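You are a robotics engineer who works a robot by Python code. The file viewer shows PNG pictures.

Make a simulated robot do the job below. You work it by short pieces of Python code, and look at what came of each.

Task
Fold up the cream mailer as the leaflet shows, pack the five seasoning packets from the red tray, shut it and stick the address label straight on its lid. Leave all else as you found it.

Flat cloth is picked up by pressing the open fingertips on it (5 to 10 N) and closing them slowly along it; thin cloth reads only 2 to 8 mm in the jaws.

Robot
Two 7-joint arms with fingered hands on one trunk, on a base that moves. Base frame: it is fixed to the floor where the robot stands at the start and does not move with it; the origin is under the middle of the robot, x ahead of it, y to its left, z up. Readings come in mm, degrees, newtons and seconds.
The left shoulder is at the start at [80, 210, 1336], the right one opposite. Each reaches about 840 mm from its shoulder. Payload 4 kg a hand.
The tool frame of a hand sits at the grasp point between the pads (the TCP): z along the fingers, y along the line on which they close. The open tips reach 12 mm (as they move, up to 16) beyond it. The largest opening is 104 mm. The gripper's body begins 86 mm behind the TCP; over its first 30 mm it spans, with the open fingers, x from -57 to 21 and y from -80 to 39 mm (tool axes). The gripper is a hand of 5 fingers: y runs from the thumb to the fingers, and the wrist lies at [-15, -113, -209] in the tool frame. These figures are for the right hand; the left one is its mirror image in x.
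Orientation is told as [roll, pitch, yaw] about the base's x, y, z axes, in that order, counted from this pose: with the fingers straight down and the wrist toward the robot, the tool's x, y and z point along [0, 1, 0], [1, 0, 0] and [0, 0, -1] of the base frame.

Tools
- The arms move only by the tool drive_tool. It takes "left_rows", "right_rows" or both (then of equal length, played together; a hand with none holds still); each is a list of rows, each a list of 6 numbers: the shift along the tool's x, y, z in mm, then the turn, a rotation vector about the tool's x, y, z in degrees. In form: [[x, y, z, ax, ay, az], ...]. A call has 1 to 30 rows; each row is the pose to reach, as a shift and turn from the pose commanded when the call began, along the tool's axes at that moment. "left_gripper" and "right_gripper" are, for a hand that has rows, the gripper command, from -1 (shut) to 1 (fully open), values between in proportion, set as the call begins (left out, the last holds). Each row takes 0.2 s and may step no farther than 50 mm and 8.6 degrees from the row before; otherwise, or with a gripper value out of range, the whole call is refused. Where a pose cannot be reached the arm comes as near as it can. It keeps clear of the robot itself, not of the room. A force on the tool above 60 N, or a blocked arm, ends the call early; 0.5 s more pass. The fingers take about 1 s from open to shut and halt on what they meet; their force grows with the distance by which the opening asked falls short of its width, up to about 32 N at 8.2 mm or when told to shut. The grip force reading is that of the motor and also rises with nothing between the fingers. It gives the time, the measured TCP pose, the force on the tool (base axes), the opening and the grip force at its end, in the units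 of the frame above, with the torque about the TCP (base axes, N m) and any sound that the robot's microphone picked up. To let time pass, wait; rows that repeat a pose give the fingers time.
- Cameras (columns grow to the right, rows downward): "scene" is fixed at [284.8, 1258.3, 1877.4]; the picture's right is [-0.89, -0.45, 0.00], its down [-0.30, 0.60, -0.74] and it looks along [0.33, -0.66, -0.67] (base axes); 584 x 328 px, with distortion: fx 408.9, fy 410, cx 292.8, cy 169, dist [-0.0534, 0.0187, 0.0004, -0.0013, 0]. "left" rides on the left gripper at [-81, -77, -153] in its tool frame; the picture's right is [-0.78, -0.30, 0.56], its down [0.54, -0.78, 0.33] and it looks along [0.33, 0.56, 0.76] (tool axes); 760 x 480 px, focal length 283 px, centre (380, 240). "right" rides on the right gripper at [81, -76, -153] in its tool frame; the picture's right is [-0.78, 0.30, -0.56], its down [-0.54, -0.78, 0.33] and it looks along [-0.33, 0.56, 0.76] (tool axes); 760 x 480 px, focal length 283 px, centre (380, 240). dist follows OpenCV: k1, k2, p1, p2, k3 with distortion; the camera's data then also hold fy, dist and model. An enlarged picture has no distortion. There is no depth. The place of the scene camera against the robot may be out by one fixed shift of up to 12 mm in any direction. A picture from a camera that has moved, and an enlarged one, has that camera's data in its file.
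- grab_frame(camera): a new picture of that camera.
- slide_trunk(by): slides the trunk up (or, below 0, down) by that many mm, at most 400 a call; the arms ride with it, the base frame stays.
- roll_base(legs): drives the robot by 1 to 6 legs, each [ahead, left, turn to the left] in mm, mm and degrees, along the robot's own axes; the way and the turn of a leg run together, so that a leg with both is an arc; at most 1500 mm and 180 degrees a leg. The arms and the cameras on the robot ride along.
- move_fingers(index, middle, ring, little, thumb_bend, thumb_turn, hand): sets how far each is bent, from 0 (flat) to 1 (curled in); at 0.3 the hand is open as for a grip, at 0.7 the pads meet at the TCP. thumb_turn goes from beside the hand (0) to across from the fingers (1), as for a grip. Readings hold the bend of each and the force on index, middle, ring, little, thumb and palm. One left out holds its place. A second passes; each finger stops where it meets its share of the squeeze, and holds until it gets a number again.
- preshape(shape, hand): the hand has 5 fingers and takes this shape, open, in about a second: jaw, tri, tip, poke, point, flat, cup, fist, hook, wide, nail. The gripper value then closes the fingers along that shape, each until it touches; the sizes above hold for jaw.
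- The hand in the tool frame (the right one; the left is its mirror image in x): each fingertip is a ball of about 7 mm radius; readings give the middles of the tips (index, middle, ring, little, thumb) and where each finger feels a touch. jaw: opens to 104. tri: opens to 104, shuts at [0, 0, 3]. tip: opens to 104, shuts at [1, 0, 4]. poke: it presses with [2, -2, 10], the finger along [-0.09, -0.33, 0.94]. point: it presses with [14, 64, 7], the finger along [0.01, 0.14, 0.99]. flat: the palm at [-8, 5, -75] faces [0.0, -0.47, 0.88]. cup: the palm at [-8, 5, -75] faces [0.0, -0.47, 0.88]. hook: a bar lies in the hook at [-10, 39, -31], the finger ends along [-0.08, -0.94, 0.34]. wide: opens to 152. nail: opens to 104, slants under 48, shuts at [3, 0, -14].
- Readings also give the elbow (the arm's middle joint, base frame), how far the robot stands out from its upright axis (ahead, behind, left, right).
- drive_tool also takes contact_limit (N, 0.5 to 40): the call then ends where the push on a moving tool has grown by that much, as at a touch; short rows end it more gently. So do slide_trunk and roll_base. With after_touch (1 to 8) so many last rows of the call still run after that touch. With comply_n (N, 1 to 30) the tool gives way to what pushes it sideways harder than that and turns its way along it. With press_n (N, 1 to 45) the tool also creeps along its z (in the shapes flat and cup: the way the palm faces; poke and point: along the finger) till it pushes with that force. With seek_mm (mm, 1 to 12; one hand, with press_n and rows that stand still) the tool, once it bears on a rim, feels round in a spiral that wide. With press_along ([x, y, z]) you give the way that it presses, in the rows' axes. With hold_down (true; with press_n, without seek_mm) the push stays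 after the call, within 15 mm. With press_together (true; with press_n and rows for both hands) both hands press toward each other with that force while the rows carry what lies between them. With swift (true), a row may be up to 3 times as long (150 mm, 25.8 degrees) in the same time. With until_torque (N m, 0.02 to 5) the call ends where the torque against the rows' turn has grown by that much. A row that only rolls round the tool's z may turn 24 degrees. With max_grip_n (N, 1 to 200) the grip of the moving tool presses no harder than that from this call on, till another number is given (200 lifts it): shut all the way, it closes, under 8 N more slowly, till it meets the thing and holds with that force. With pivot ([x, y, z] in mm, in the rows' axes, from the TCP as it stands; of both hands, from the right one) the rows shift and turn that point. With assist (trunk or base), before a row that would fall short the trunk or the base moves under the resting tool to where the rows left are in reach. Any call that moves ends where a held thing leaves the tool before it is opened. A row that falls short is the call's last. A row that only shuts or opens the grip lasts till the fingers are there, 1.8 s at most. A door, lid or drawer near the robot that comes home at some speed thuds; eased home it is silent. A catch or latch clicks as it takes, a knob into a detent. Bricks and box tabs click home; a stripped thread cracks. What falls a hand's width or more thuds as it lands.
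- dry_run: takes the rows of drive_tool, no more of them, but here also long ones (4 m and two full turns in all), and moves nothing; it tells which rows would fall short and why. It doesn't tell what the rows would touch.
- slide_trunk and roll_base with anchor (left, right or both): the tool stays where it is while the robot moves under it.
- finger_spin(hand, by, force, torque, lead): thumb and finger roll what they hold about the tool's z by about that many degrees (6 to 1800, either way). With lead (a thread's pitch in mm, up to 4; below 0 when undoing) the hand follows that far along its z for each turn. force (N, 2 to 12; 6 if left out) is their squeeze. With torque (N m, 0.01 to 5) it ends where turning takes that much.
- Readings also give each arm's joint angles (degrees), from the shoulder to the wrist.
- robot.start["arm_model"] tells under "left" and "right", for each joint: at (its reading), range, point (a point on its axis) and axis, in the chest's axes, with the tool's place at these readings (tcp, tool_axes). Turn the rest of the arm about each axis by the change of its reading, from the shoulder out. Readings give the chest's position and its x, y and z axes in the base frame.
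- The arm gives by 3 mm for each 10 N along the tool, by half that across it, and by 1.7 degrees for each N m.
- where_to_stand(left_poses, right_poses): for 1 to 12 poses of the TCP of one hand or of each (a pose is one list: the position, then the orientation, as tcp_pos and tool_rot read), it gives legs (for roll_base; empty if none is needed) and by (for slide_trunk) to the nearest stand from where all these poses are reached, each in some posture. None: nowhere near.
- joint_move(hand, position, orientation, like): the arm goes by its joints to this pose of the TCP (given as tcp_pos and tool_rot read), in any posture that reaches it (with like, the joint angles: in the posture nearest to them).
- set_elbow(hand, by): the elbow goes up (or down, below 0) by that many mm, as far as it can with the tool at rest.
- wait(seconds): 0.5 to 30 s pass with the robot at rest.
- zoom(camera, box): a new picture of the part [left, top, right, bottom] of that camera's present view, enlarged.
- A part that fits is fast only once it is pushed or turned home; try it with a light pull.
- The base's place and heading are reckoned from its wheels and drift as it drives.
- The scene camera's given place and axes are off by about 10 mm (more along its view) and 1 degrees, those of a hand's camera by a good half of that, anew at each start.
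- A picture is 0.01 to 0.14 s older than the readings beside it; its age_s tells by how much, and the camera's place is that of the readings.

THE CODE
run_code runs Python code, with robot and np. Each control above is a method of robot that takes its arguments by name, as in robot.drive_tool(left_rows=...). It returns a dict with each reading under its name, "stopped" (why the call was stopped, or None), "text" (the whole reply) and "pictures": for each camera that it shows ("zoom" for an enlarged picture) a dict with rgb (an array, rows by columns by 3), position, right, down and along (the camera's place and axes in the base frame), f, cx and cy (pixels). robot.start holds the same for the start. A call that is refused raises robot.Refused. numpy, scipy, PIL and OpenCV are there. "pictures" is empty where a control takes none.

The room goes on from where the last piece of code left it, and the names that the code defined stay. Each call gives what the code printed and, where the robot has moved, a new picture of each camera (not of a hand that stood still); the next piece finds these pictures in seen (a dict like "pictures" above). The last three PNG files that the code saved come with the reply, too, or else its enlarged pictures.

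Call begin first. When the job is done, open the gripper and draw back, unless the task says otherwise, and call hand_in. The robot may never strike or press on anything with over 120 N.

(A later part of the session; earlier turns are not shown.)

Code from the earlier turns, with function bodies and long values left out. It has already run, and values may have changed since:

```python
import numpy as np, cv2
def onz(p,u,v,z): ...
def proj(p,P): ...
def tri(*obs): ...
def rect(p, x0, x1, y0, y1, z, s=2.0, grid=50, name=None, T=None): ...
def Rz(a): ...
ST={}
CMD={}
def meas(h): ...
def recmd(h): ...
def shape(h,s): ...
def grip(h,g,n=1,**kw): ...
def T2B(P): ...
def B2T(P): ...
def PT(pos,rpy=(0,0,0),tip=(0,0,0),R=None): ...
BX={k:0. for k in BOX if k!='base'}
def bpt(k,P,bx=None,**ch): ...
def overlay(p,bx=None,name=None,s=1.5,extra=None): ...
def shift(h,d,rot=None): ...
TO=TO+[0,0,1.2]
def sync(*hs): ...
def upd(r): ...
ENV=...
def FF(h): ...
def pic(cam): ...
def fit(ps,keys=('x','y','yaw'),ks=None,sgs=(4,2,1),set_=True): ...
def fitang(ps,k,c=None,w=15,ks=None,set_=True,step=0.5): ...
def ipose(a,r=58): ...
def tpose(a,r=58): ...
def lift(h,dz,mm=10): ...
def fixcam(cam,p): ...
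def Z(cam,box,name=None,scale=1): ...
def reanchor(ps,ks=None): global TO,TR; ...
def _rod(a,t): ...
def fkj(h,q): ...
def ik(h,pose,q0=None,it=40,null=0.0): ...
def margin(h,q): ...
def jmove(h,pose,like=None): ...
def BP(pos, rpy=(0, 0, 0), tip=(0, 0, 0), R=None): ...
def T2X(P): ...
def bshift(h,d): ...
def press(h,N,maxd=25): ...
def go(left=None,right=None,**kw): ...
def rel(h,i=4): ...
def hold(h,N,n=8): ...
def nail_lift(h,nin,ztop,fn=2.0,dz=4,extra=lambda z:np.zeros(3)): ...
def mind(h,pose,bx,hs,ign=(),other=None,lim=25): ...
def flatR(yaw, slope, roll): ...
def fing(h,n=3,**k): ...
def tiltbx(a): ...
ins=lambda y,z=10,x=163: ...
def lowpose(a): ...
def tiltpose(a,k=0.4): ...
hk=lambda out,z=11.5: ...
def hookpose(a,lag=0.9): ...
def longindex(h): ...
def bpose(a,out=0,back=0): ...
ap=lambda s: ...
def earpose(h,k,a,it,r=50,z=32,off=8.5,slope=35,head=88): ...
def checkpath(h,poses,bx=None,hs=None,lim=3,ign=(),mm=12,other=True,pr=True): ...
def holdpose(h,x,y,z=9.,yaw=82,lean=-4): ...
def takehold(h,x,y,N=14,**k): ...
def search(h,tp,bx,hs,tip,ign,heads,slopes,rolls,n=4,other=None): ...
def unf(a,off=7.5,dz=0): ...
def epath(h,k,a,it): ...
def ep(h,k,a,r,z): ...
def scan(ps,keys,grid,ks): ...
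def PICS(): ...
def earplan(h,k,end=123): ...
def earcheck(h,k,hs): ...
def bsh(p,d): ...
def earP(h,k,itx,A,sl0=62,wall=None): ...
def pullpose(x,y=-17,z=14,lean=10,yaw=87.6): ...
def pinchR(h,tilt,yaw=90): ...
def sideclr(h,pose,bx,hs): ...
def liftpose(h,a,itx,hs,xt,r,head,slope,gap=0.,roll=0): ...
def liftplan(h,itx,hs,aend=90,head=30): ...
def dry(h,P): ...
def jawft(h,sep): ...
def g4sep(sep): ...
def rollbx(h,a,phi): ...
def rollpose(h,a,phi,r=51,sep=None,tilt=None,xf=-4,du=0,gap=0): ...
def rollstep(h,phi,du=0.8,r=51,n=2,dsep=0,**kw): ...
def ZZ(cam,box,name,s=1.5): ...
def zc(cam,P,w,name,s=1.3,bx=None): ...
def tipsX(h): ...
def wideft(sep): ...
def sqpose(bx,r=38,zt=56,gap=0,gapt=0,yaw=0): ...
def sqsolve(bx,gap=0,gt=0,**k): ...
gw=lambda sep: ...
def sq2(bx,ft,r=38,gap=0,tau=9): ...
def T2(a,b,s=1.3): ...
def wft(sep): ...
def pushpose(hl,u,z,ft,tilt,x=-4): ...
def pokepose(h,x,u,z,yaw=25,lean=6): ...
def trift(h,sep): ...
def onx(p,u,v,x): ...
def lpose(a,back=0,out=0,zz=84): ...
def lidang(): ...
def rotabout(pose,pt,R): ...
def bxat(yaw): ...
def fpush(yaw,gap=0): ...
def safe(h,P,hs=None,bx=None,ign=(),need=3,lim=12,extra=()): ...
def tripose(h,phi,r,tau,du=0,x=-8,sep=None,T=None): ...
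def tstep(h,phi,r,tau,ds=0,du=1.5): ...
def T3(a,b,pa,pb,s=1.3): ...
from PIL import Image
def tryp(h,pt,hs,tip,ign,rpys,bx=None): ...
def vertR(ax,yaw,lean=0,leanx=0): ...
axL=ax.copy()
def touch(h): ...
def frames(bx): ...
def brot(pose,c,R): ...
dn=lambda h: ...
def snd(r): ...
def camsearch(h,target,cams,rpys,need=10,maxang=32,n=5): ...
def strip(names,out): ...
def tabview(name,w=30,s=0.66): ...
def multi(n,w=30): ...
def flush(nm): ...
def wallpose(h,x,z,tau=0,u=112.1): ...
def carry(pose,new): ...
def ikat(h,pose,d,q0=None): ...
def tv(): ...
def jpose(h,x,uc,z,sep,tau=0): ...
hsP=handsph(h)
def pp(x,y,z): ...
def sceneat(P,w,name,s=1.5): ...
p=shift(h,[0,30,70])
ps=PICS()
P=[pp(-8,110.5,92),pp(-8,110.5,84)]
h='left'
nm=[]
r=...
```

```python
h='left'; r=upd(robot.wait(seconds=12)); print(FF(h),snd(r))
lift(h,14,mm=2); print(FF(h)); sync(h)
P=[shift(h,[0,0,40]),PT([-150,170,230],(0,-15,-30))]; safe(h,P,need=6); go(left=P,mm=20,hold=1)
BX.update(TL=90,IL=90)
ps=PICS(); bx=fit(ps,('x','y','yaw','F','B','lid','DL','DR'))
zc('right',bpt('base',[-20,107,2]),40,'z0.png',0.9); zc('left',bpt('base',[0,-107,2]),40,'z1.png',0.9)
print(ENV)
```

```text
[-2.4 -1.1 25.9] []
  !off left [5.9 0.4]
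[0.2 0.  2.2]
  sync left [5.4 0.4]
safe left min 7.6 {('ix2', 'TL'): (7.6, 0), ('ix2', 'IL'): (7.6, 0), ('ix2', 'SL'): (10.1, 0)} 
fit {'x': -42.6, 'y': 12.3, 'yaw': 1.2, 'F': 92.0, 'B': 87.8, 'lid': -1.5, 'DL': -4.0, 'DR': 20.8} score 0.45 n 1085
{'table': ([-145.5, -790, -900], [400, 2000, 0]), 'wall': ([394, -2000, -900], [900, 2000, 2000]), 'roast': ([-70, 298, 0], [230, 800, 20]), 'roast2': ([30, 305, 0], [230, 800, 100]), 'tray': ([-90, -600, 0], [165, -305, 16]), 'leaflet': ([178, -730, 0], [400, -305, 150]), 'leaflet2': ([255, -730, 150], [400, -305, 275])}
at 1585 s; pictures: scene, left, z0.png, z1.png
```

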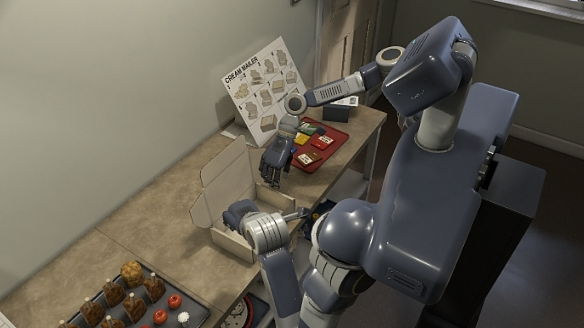

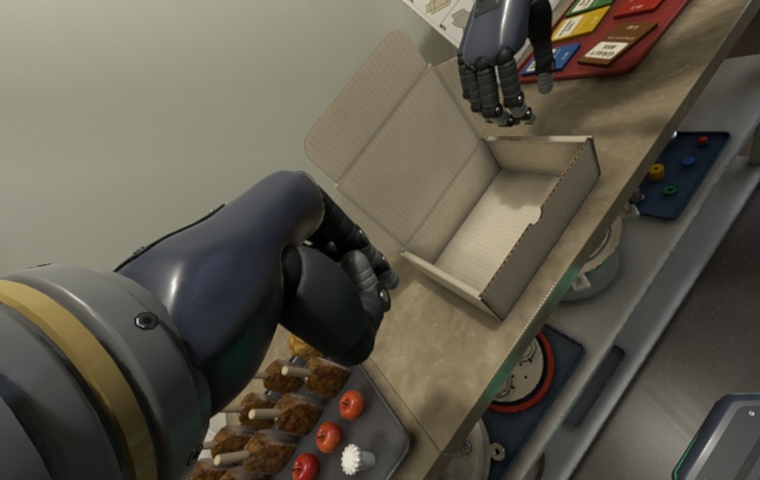

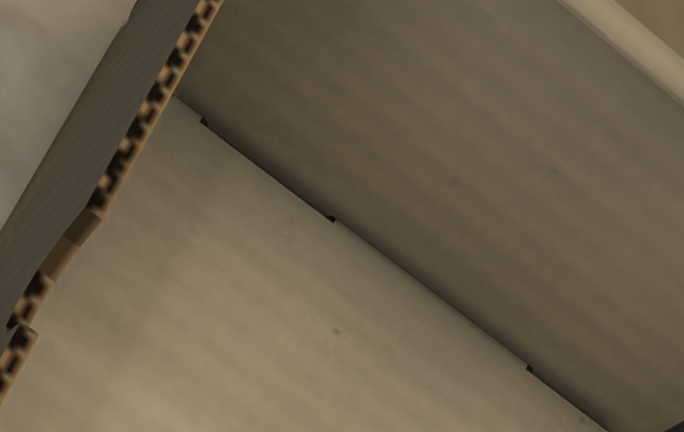

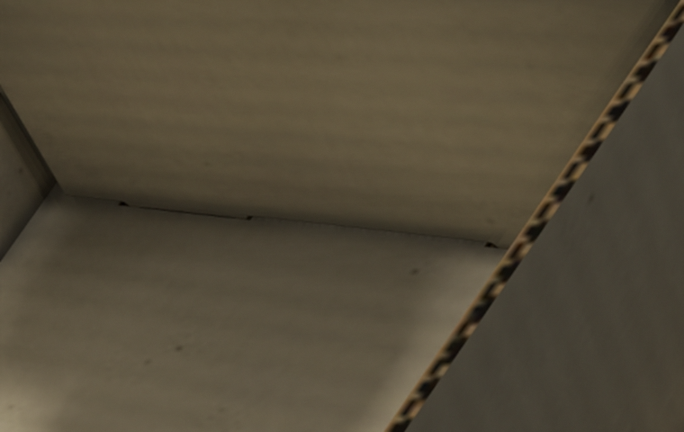

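```python
h='right'; grip(h,1,2)
P=[PT([-70,-200,190],(0,0,60)),PT([-30,-400,190],(0,0,0))]; safe(h,P,need=10); go(right=P,mm=25,hold=2); print(ST['right_joint angles'])
pA=pic('right'); zA=zc('right',[40,-430,10],210,'z0.png',1.5)
```

```text
safe right min 12 {} 
[80.7, 103.5, -110.2, 90.6, 99.3, -33.5, 7.4]
at 1596 s; pictures: scene, right, z0.png
```

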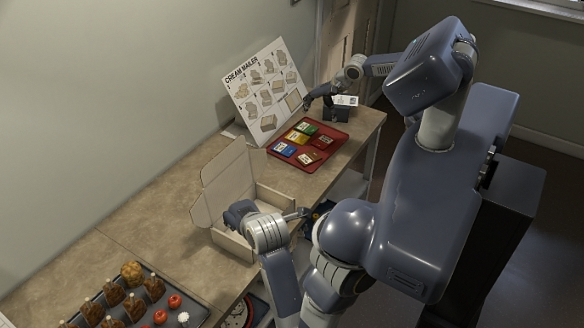

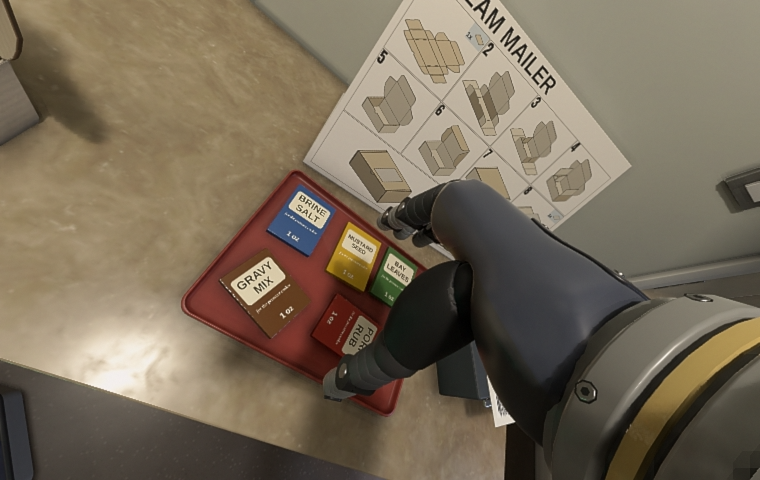

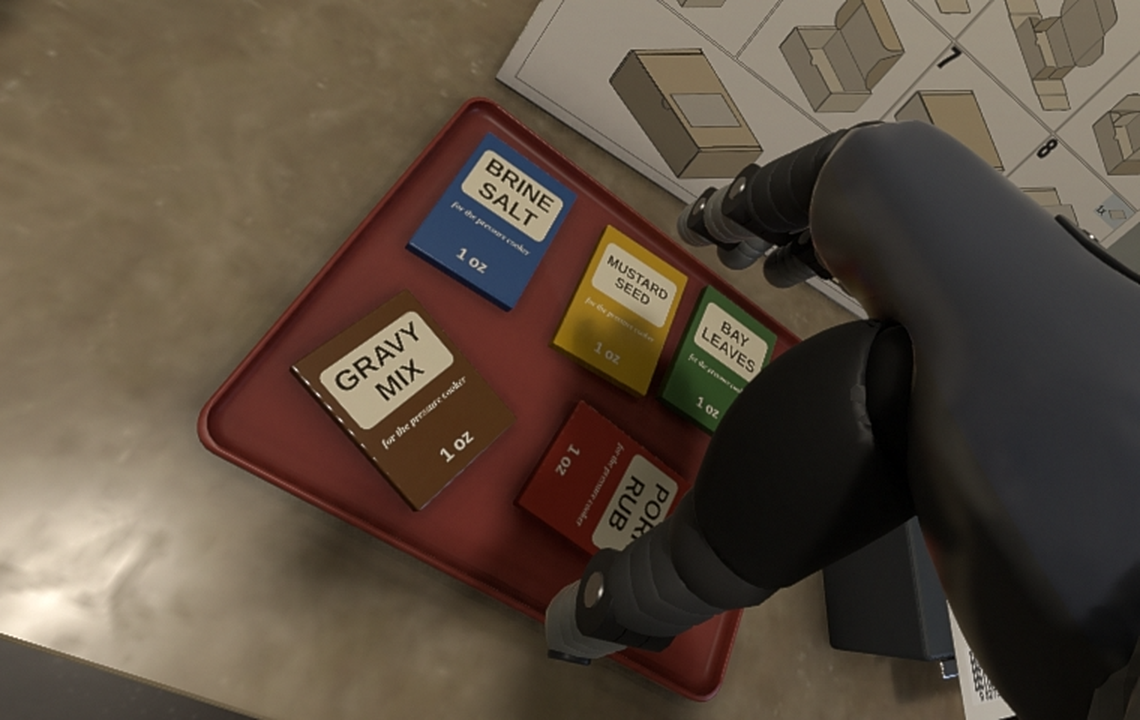

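```python
h='right'
P=[PT([0,-580,200],(0,0,-5))]; safe(h,P,need=10); go(right=P,mm=25,hold=2); print(ST['right_joint angles'])
pB=pic('right'); zB=zc('right',[40,-450,10],200,'z0.png',1.5)
zl=zc('right',[225,-500,90],150,'z1.png',1.5)
```

```text
safe right min 12 {} 
[74.2, 90.9, -97.3, 46.8, 113.4, -51.7, -30.2]
at 1602 s; pictures: scene, right, z0.png, z1.png
```

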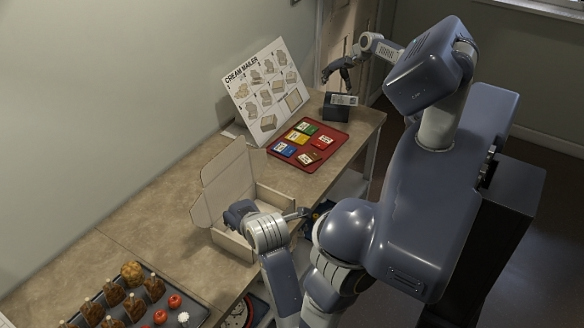

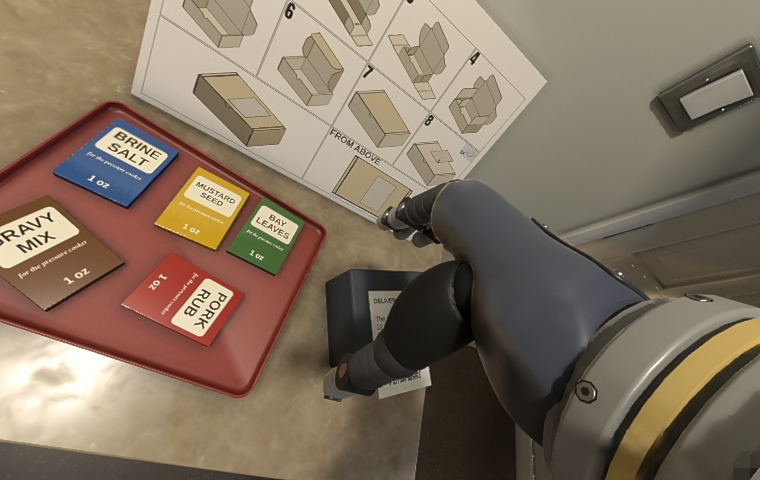

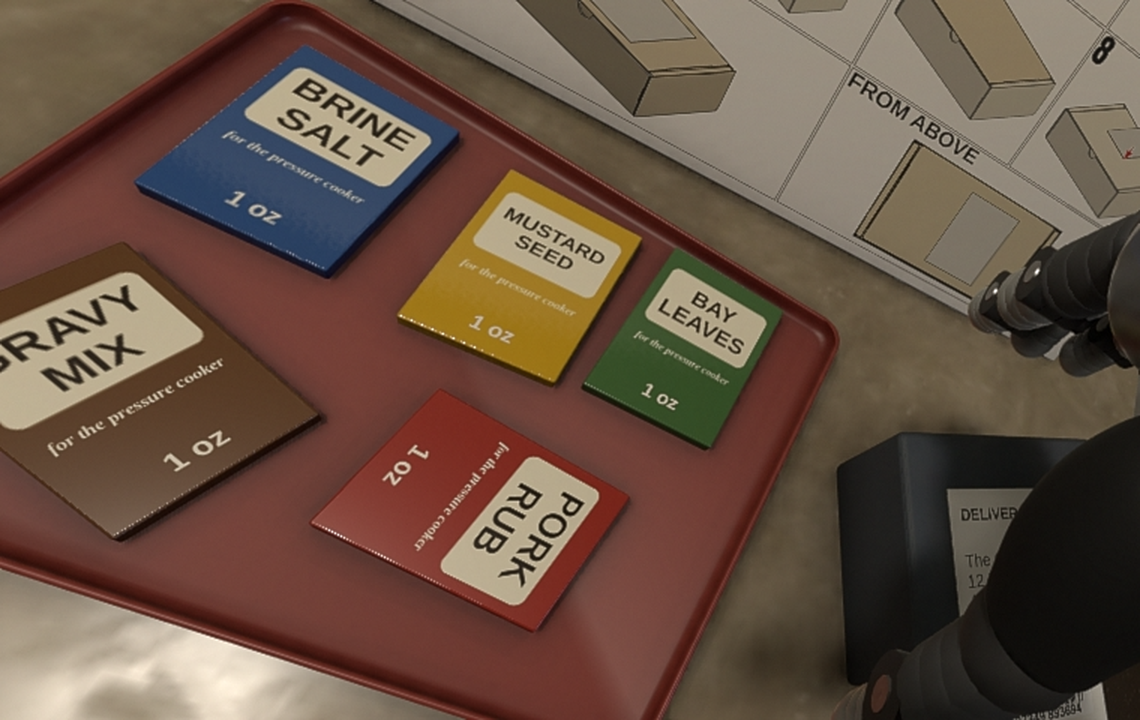

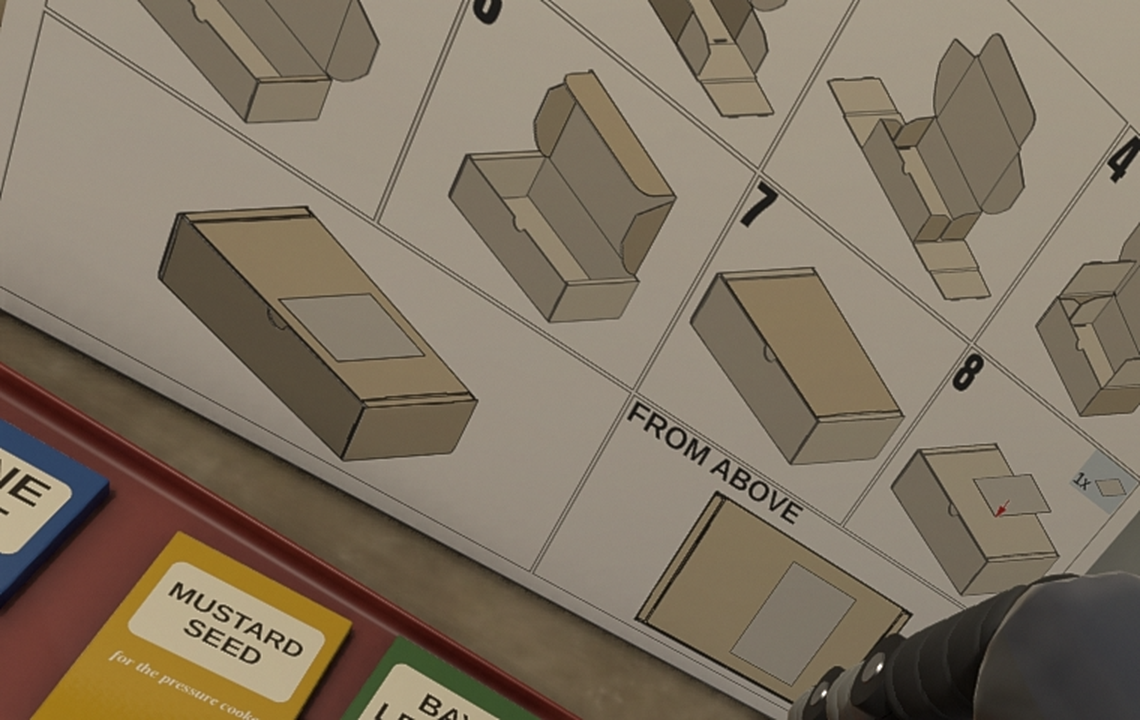

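```python
A={'blue':[(487,133),(577,192),(513,304),(408,245)],'yellow':[(608,225),(688,277),(646,393),(553,343)],'green':[(708,285),(777,335),None,(661,396)],'brown':[(405,291),(517,414),(417,507),(291,367)],'red':[(582,400),None,None,(516,502)]}
Bc={'blue':[(304,45),(459,131),(326,272),(137,182)],'yellow':[(513,170),(641,236),(555,381),(398,317)],'green':[(677,250),(782,306),(710,444),(584,384)],'brown':[(123,241),(322,414),(119,537),None],'red':[(441,389),(630,495),(538,628),(311,522)]}
PK={}
for k in A:
    zs=[]
    for a,b_ in zip(A[k],Bc[k]):
        if a and b_:
            X,e=tri((zA,a[0]/1.5,a[1]/1.5),(zB,b_[0]/1.5,b_[1]/1.5)); zs.append(B2T(X)[2]); print(k,B2T(X).round(1),e)
    z=np.mean(zs); C=np.array([B2T(onz(zB,b_[0]/1.5,b_[1]/1.5,TO[2]+z)) if b_ else B2T(onz(zA,a[0]/1.5,a[1]/1.5,TO[2]+z)) for a,b_ in zip(A[k],Bc[k])])
    PK[k]=C; print('  ',k,'z',round(z,1),'ctr',C.mean(0).round(1),'sides',[round(np.linalg.norm(C[i]-C[(i+1)%4]),1) for i in range(4)],'dir',[round(np.degrees(np.arctan2(*(C[(i+1)%4]-C[i])[1::-1]))) for i in range(4)])
h='right'
P=[PT([-10,-690,230],(0,-10,-5))]; 
try:
    safe(h,P,need=10); go(right=P,mm=25,hold=2)
except Exception as e: print(e)
pC=pic('right'); zl=zc('right',[200,-600,45],70,'z1.png',1.5)
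```

```text
blue [ 135.7 -330.1    9.4] [0.7, 0.7]
blue [ 135.3 -391.2    9.5] [0.5, 0.5]
blue [  50.8 -388.4    9.2] [0.9, 0.9]
blue [  51.7 -327.9    8.9] [1.0, 1.0]
   blue z 9.2 ctr [  93.5 -359.3    9.2] sides [61.6, 85.2, 61.2, 83.9] dir [-92, 178, 87, -1]
yellow [ 129.7 -417.2    8.6] [0.6, 0.6]
yellow [ 128.3 -477.8   12. ] [0.6, 0.6]
yellow [  45.1 -478.4   10.8] [0.1, 0.1]
yellow [  44.3 -417.1    8.9] [0.2, 0.2]
   yellow z 10.1 ctr [  87.2 -447.7   10.1] sides [60.2, 84.8, 61.0, 85.3] dir [-89, -179, 91, 0]
green [ 133.8 -495.     8.1] [0.1, 0.1]
green [ 129.3 -553.6   13.1] [1.1, 1.1]
green [  49.5 -489.     8.7] [0.2, 0.2]
   green z 10.0 ctr [  90.2 -521.8   10. ] sides [58.9, 85.8, 60.5, 83.7] dir [-90, 177, 88, -4]
brown [  29.6 -338.3    9.7] [1.2, 1.2]
brown [   0.5 -416.4    7.1] [0.8, 0.8]
brown [ -56.9 -393.     5.6] [0.1, 0.1]
   brown z 7.5 ctr [ -13.2 -365.7    7.5] sides [85.9, 61.3, 83.6, 61.9] dir [-112, 158, 69, -20]
red [  23.5 -444.5   10.4] [0.2, 0.2]
red [ -36.7 -434.5    7. ] [0.4, 0.4]
   red z 8.7 ctr [ -12.2 -481.3    8.7] sides [84.2, 60.7, 84.9, 61.4] dir [-99, 172, 82, -9]
safe right min 12 {}
at 1608 s; pictures: scene, right, z1.png
```

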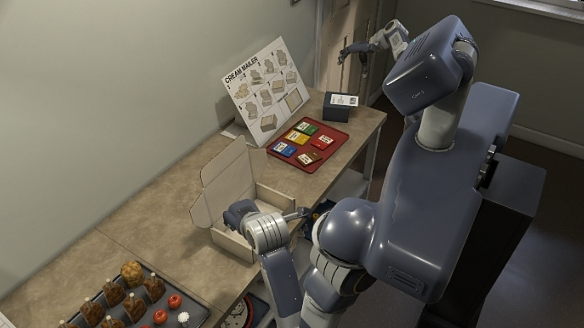

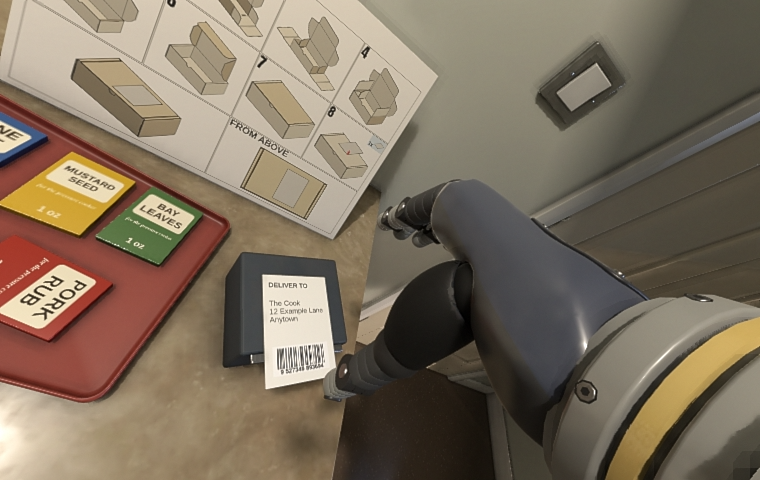

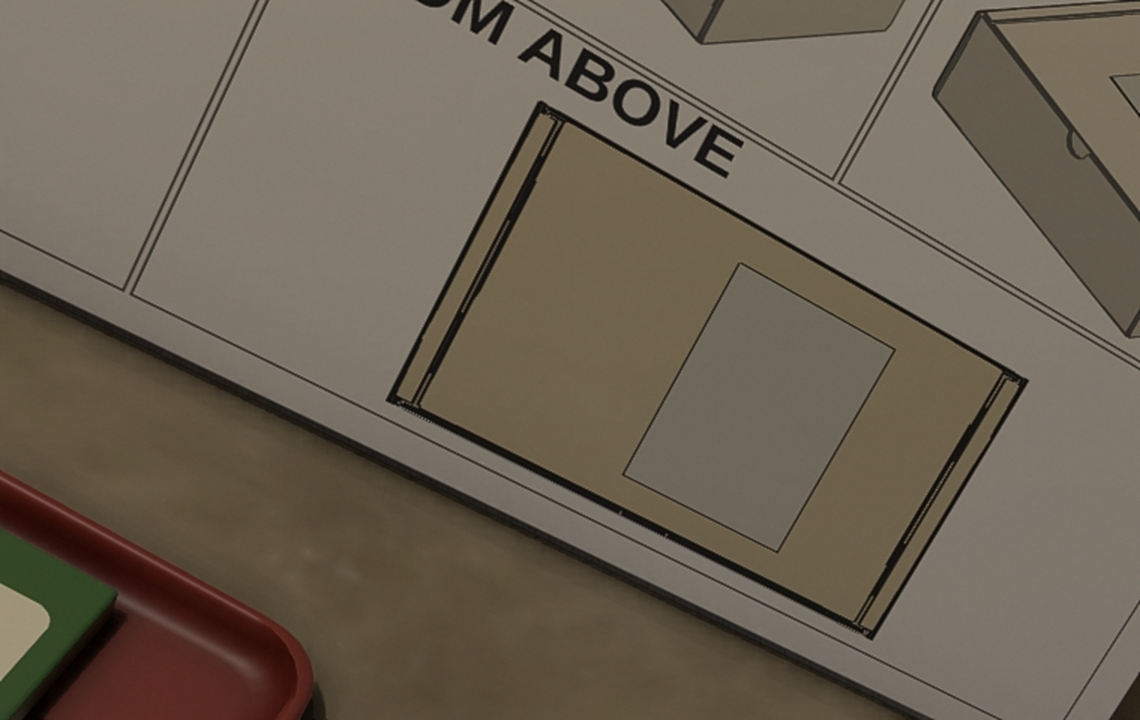

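```python
src=np.float32([(540,101),(1028,380),(873,639),(387,400)]); dst=np.float32([(76,117.5),(76,-117.5),(-76,-117.5),(-76,117.5)])
Hm=cv2.getPerspectiveTransform(src,dst); L=cv2.perspectiveTransform(np.float32([[(740,263),(895,349),(778,552),(623,474),(620,512),(666,535)]]),Hm)[0]; print(L.round(1),L[:4].mean(0))
zC=Z('right',[200,230,380,410],'z0.png',1.4)
sceneat(np.array([0,-720,50.]),32,'z1.png',1.8)
print(T2X(B2T(pC['position'])),B2T(pC['position']))
```

```text
[[ 57.   18. ]
 [ 57.4 -58.1]
 [-57.6 -58.2]
 [-57.5  18.3]
 [-74.9  11.6]
 [-75.  -10.8]] [ -0.2 -20. ]
[ -75.5 -615.8  372.7] [-105.6 -604.9  372.7]
at 1611 s; pictures: z0.png, z1.png
```

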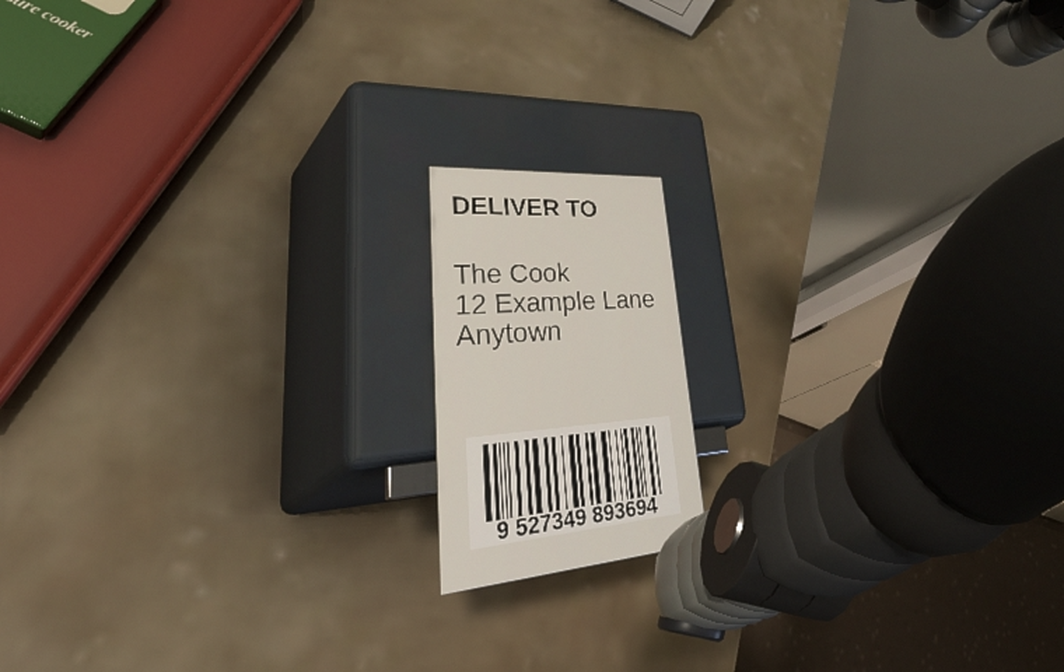

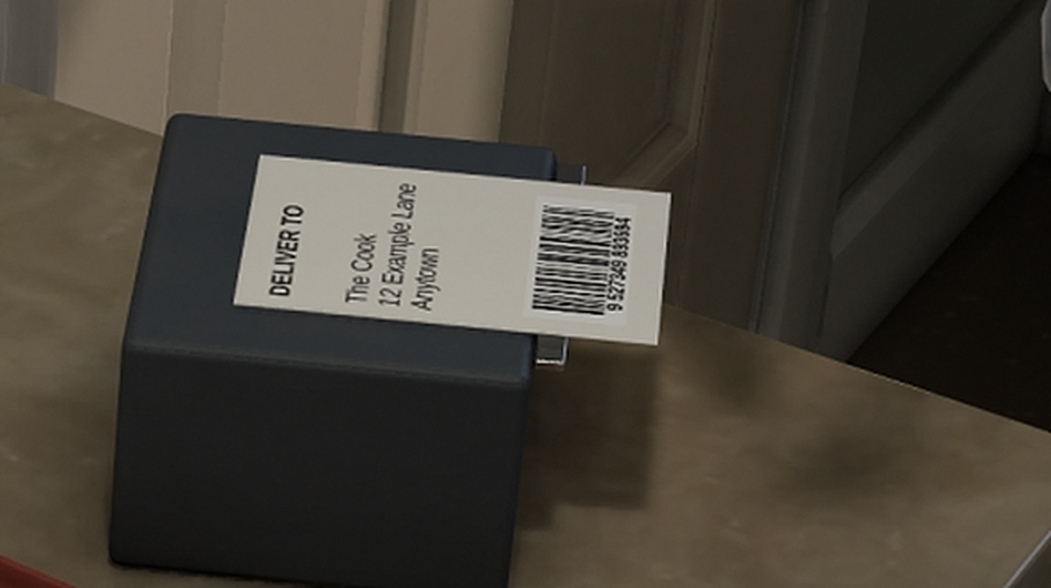

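```python
PKI={}
for k,C in PK.items():
    c=C.mean(0); e=[C[(i+1)%4]-C[i] for i in range(4)]
    ang=np.degrees(np.angle(sum(np.linalg.norm(v)*np.exp(4j*np.arctan2(v[1],v[0])) for v in e)))/4
    PKI[k]=dict(c=c,yaw=ang,w=61 if k in('brown','red') else 85); print(k,c.round(1),round(ang,1))
def tripinch(h,sep):
    ft=trift(h,sep); return ((ft[0]+ft[1])/2+ft[4])/2
def pkpose(k,z,sep=90): 
    d=PKI[k]; return PT([d['c'][0],d['c'][1],z],(0,0,d['yaw']),tip=tripinch('right',sep))
seq=[pkpose(k,10) for k in PKI]+[BP([0,-44,10],(0,0,0)),BP([0,44,10],(0,0,0)),BP([0,0,20],(0,0,90)),BP([0,0,120],(0,0,90)),BP([0,44,130],(0,0,0))]
for d in([0,0,0],[0,-120,0],[0,-200,0],[40,-200,0],[0,-260,0],[0,-200,-60]):
    print(d,[(round(e),round(m)) for q,e,m in[ikat('right',p,d) for p in seq]])
print(B2T(np.array(ST['chest position'])),ST['stands out'],ST['trunk travel left (down, up)'])
Image.fromarray(rect(zB,-110,190,-620,-290,10,s=3,grid=25,T=T2B)).save('z0.png')
```

```text
blue [  93.5 -359.3    9.2] -1.8
yellow [  87.2 -447.7   10.1] 0.5
green [  90.2 -521.8   10. ] -2.7
brown [ -13.2 -365.7    7.5] -21.4
red [ -12.2 -481.3    8.7] -8.4
[0, 0, 0] [(0, 51), (0, 34), (0, 3), (0, 51), (0, 49), (0, 45), (0, 40), (0, 43), (0, 38), (0, 20)]
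[0, -120, 0] [(0, 58), (0, 56), (0, 45), (0, 47), (0, 50), (0, 39), (0, 39), (0, 50), (0, 43), (0, 21)]
[0, -200, 0] [(0, 56), (0, 57), (0, 57), (0, 43), (0, 49), (0, 39), (0, 41), (0, 42), (0, 46), (0, 27)]
[40, -200, 0] [(0, 52), (0, 54), (0, 55), (0, 43), (0, 48), (0, 35), (0, 38), (0, 54), (0, 46), (0, 21)]
[0, -260, 0] [(0, 54), (0, 56), (0, 58), (0, 39), (0, 49), (0, 42), (0, 13), (0, 26), (0, 40), (0, 34)]
[0, -200, -60] [(0, 46), (0, 48), (0, 50), (0, 31), (0, 39), (0, 30), (0, 35), (0, 50), (0, 42), (0, 20)]
[-526.4   42.5  430. ] [597.0, 270.0, 384.0, 793.0] [-666.0, 174.0]
at 1611 s; pictures: z0.png
```

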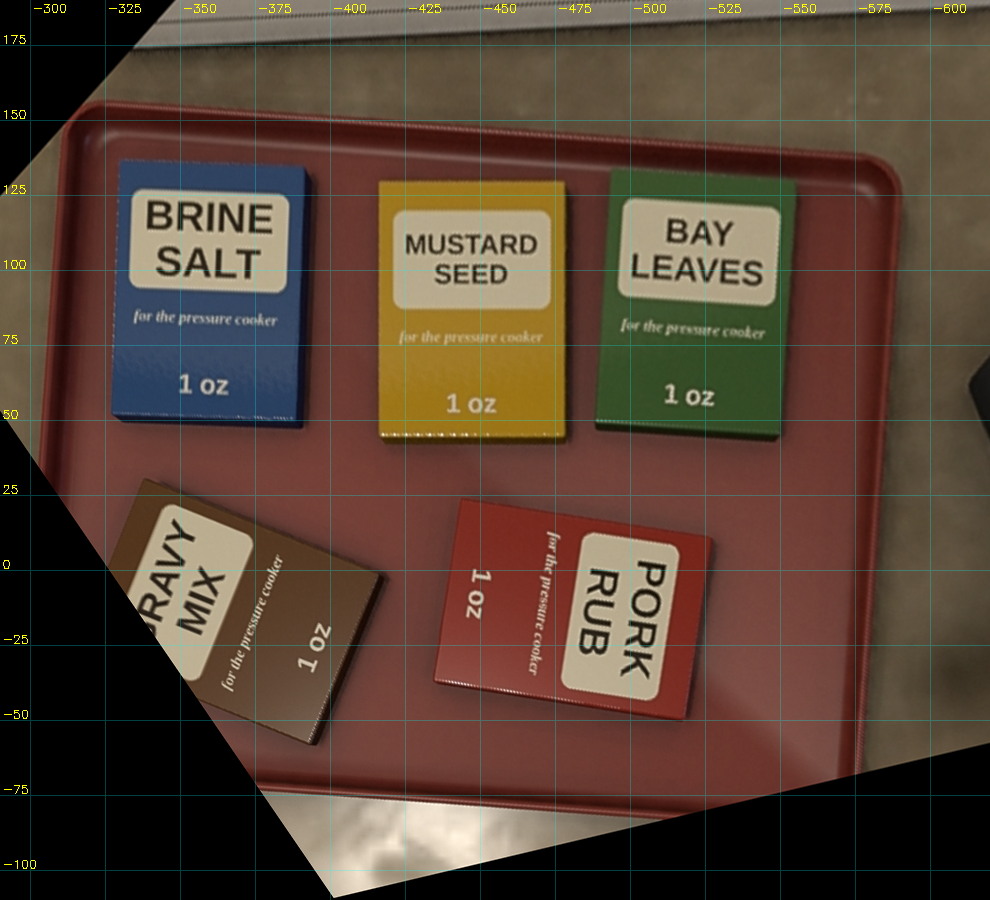

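```python
h='right'; P=[PT([-60,-500,230],(0,0,0)),PT([-90,-130,260],(0,0,20))]; safe(h,P,need=15,lim=20); 
pl=PT([-230,400,190],(0,-15,-50)); safe('left',[pl],need=15,lim=20)
go(left=pl,mm=25); go(right=P,mm=30,hold=1)
r=upd(robot.roll_base(legs=[[0,-160,0]])); print(r['stopped'],[l for l in r['text'].split('\n') if not l.startswith(('left','right','time','chest','stands','trunk'))])
upd(robot.wait(seconds=.5)); recmd('left'); recmd('right')
ps=PICS(); reanchor(ps); print(B2T(meas('left')[0]),B2T(meas('right')[0]))
overlay(ps[0],BX,'z0.png',1.2)
```

```text
safe right min 20 {} 
safe left min 20 {} 
None ['robot x, y, heading: [271.0, 496.0, -5.9]']
fit {'x': -43.3, 'y': 12.8, 'yaw': 1.0} score 0.49 n 1140
TO [809.7 564.6 861.7] yaw -5.4277980841755324
[-231.1  241.2  188.5] [ -90.2 -290.2  261.2]
at 1626 s; pictures: scene, right, left, z0.png
```

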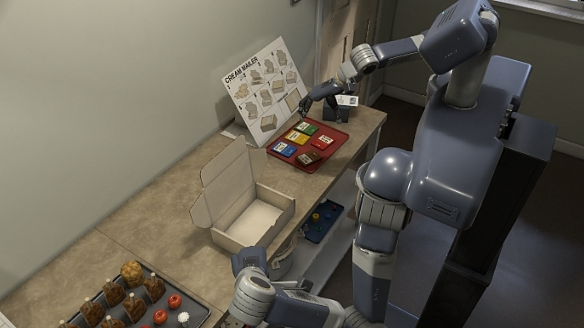

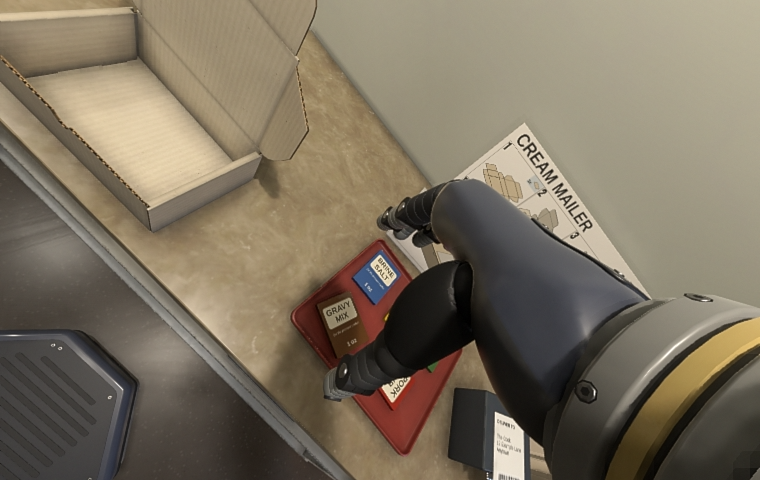

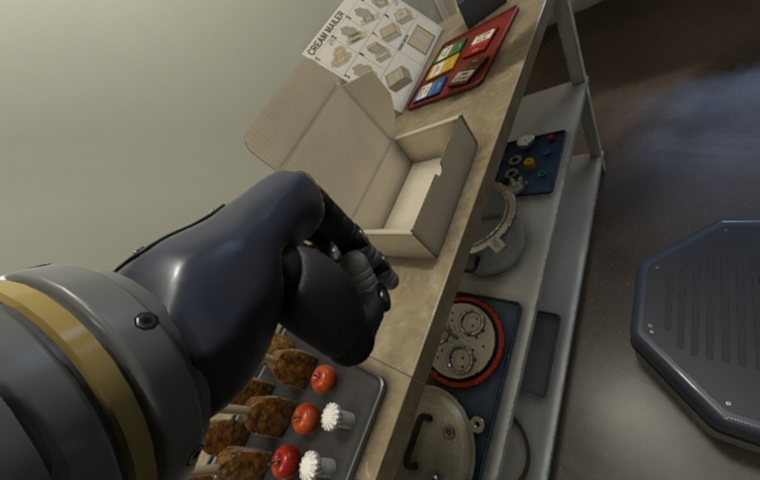

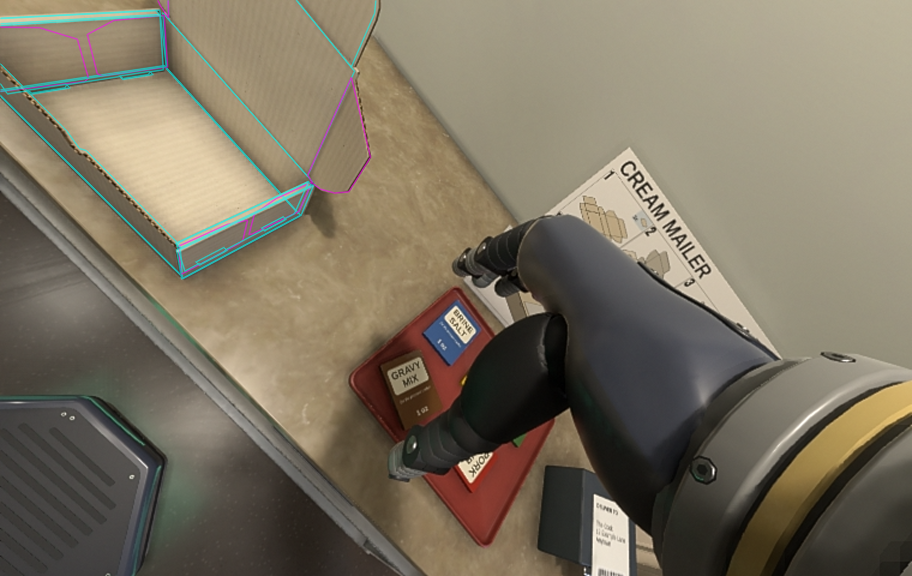

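```python
h='right'; shape(h,'tri'); grip(h,g4sep(87),3); print(ST['right_fingertips'])
def pkview(k,name,w=120,s=1.1):
    d=PKI[k]; c=d['c']; zz=zc('right',c,w,None); im=cv2.resize(zz['rgb'],None,fx=s,fy=s,interpolation=cv2.INTER_CUBIC)
    for C in PK.values():
        if C is None: continue
        uv=(proj(zz,T2B(C))+.5)*s-.5; cv2.polylines(im,[(uv*16).astype(np.int32)],True,(0,255,255),1,cv2.LINE_AA,4)
    Image.fromarray(im).save(name); return zz
k='red'; P=[pkpose(k,120),pkpose(k,32)]; safe(h,P,need=5); go(right=P,mm=25,hold=2); sync(h)
print([B2T(meas(h)[0]+meas(h)[1]@np.array(t)).round(1).tolist() for t in ST['right_fingertips']])
zz=pkview(k,'z0.png')
```

```text
[[8.9, 42.9, 3.8], [-9.4, 44.1, 3.7], [-24.6, -7.3, -55.1], [-36.9, -8.1, -62.3], [0.1, -44.0, 2.9]]
safe right min 8.9 {('ix2', 'tray'): (8.9, 33), ('md2', 'tray'): (9.0, 33), ('th2', 'tray'): (9.8, 33)} 
  sync right [2.5 0.2]
[[33.5, -479.9, 30.5], [31.9, -498.2, 30.5], [-20.9, -505.7, 89.5], [-23.5, -517.7, 96.7], [-53.8, -475.8, 31.7]]
at 1635 s; pictures: scene, right, z0.png
```

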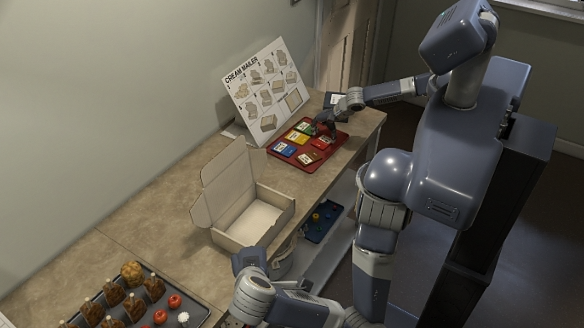

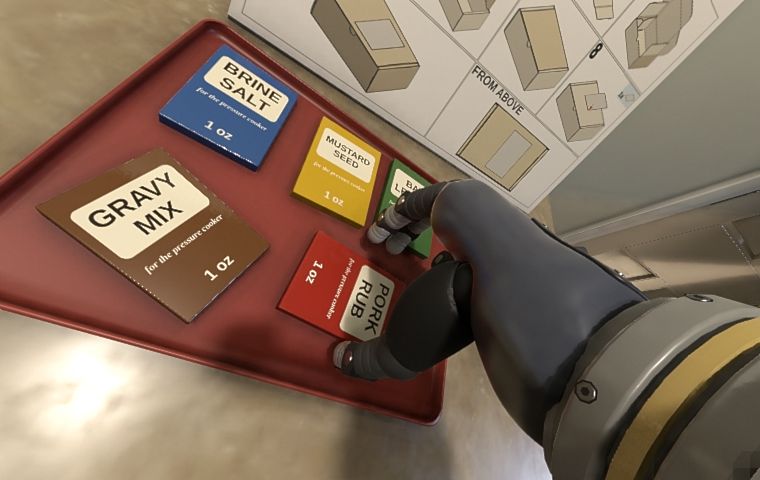

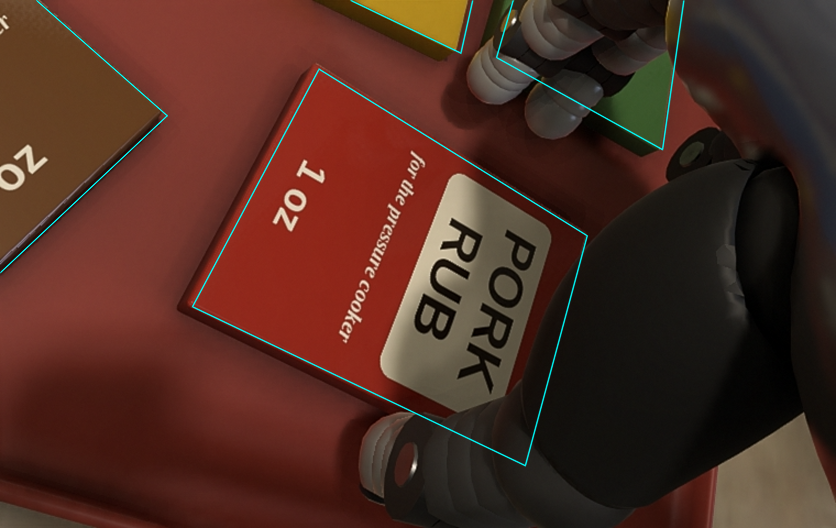

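```python
def tipsT(h): return np.array([B2T(meas(h)[0]+meas(h)[1]@np.array(t)) for t in ST[h+'_fingertips']])
def touchT(h):
    p,R=meas(h); return [None if v is None else B2T(p+R@np.array(v,float)).round(1).tolist() for v in (ST.get(h+'_touch') or [])]
h='right'; k='red'
go(right=pkpose(k,17),mm=8,hold=1)
r=go(right=pkpose(k,3),mm=1.0,contact_limit=2.0); print(FF(h),ST['right_finger forces'],tipsT(h)[[0,1,4]].round(1).tolist(),touchT(h))
go(right=shift(h,[0,0,0.7]),hold=1); print(FF(h),ST['right_finger forces'])
r=go(right=[CMD[h]]*4,right_gripper=g4sep(60),max_grip_n=9); ft=np.array(ST['right_fingertips']); print(FF(h),ST['right_finger forces'],'sep',(ft[0,1]+ft[1,1])/2-ft[4,1],touchT(h))
r=go(right=shift(h,[0,0,25]),mm=4,hold=2); ft=np.array(ST['right_fingertips']); print(r['stopped'],FF(h),ST['right_finger forces'],'sep',(ft[0,1]+ft[1,1])/2-ft[4,1])
ZZ('right',[230,170,470,400],'z0.png',1.1); sceneat(np.array([-12,-481,25.]),25,'z1.png',1.5)
```

```text
>> stopped in row 10 (right hand): the force on the tool changed by as much as was asked; the commanded pose now lies on the row's line, as far along as the tool got
[ 0.6 -0.   0.5] [0.0, 0.3, 0.0, 0.0, 0.0, 0.0] [[28.7, -478.6, 11.1], [27.2, -496.9, 11.2], [-58.5, -474.4, 12.0]] []
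[0.4 0.  0. ] [0.0, 0.1, 0.0, 0.0, 0.1, 0.1]
[ 0.  -0.1  0.1] [4.1, 4.6, 0.0, 0.1, 8.6, 0.0] sep 71.85000000000001 [[17.9, -477.5, 12.5], [15.4, -493.6, 12.7], None, None, [-43.6, -476.9, 12.0]]
None [-0.1 -0.  -0.1] [4.1, 4.3, 0.0, 0.0, 8.4, 0.0] sep 71.85000000000001
at 1643 s; pictures: scene, right, z0.png, z1.png
```

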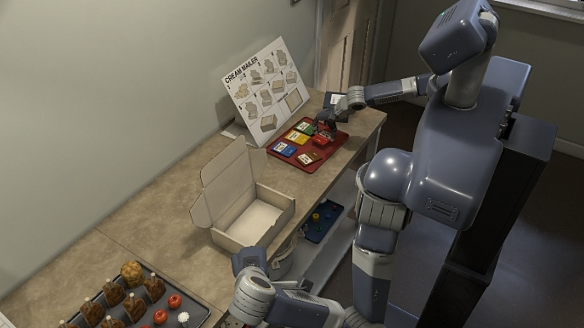

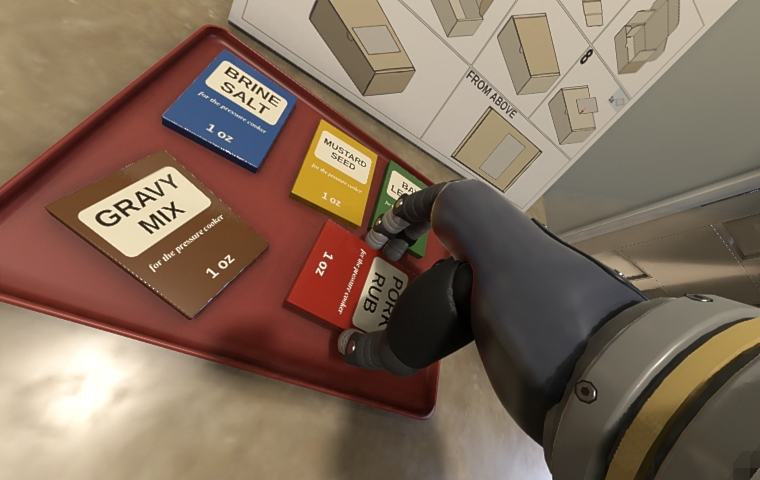

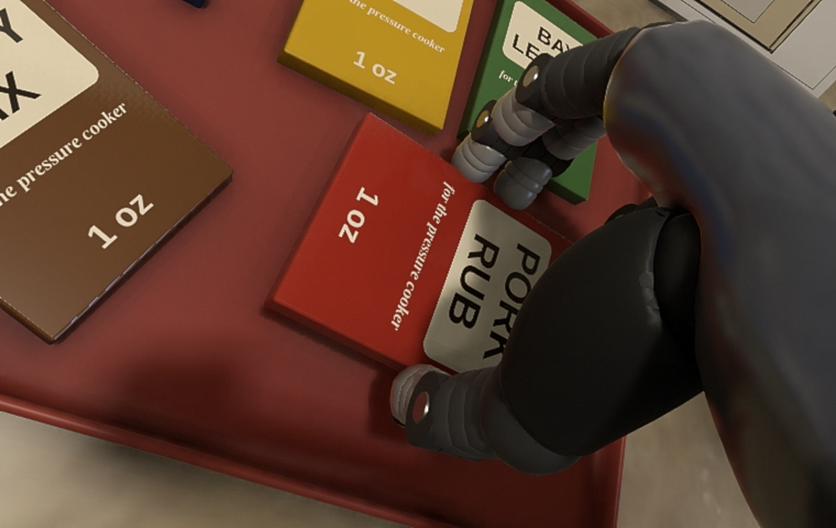

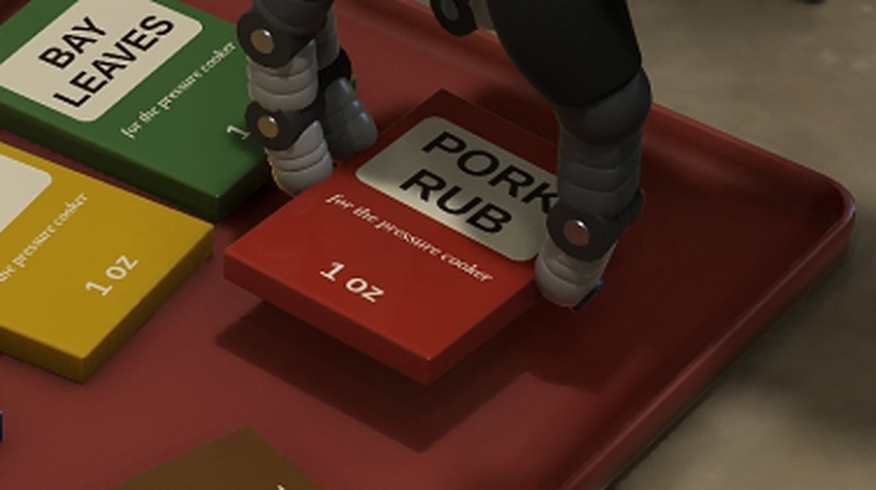

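```python
def sepof(h): ft=np.array(ST[h+'_fingertips']); return round((ft[0,1]+ft[1,1])/2-ft[4,1],1)
def place(y,layer,x=-2,yaw=0):
    h='right'; tp=tripinch(h,72); z0=12+9*layer
    c=B2T(meas(h)[0])
    P=[shift(h,[0,0,max(5,125-c[2])]),BP([-25,-190,135],(0,0,yaw),tip=tp),BP([-20,min(y,-60),130],(0,0,yaw),tip=tp),BP([x,y,105],(0,0,yaw),tip=tp),BP([x,y,z0+7],(0,0,yaw),tip=tp)]
    safe(h,P,need=5,ign=[('*','base'),('*','table'),('*','tray')]); r=go(right=P,mm=20,deg=5,hold=1)
    if r['stopped'] or sepof(h)<66: raise RuntimeError('lost?')
    r=go(right=BP([x,y,z0-5],(0,0,yaw),tip=tp),mm=1.0,contact_limit=1.8); print('down',FF(h),tipsX(h)[[0,1,4]].round(1).tolist())
    go(right=shift(h,[0,0,0.6]),hold=1)
    grip(h,g4sep(86),5); print(ST['right_finger forces'],sepof(h))
    P=[BP([x,y,60],(0,0,yaw),tip=tp),BP([x-10,y,135],(0,0,yaw),tip=tp)]; safe(h,P,need=4,ign=[('*','base'),('*','table')])
    for i in range(2):
        r=go(right=P,mm=15,hold=1)
        if not r['stopped']: break
place(-44,0)
sceneat(bpt('base',[0,0,20]),48,'z1.png',1.5)
```

```text
safe right min 12 {} 
  >> stopped in row 10 (right hand): the force on the tool changed by as much as was asked; the commanded pose now lies on the row's line, as far along as the tool got
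down [-0.3 -0.4 -0.2] [[32.5, -33.7, 10.4], [33.1, -51.0, 10.4], [-38.8, -43.5, 10.8]]
[0.0, 0.1, 0.1, 0.0, 0.0, 0.0] 86.5
safe right min 10.6 {('th2', 'F'): (10.6, 2), ('th1', 'F'): (10.6, 2), ('md1', 'B'): (11.6, 0), ('md0', 'B'): (11.6, 0)}
at 1658 s; pictures: scene, right, z1.png
```

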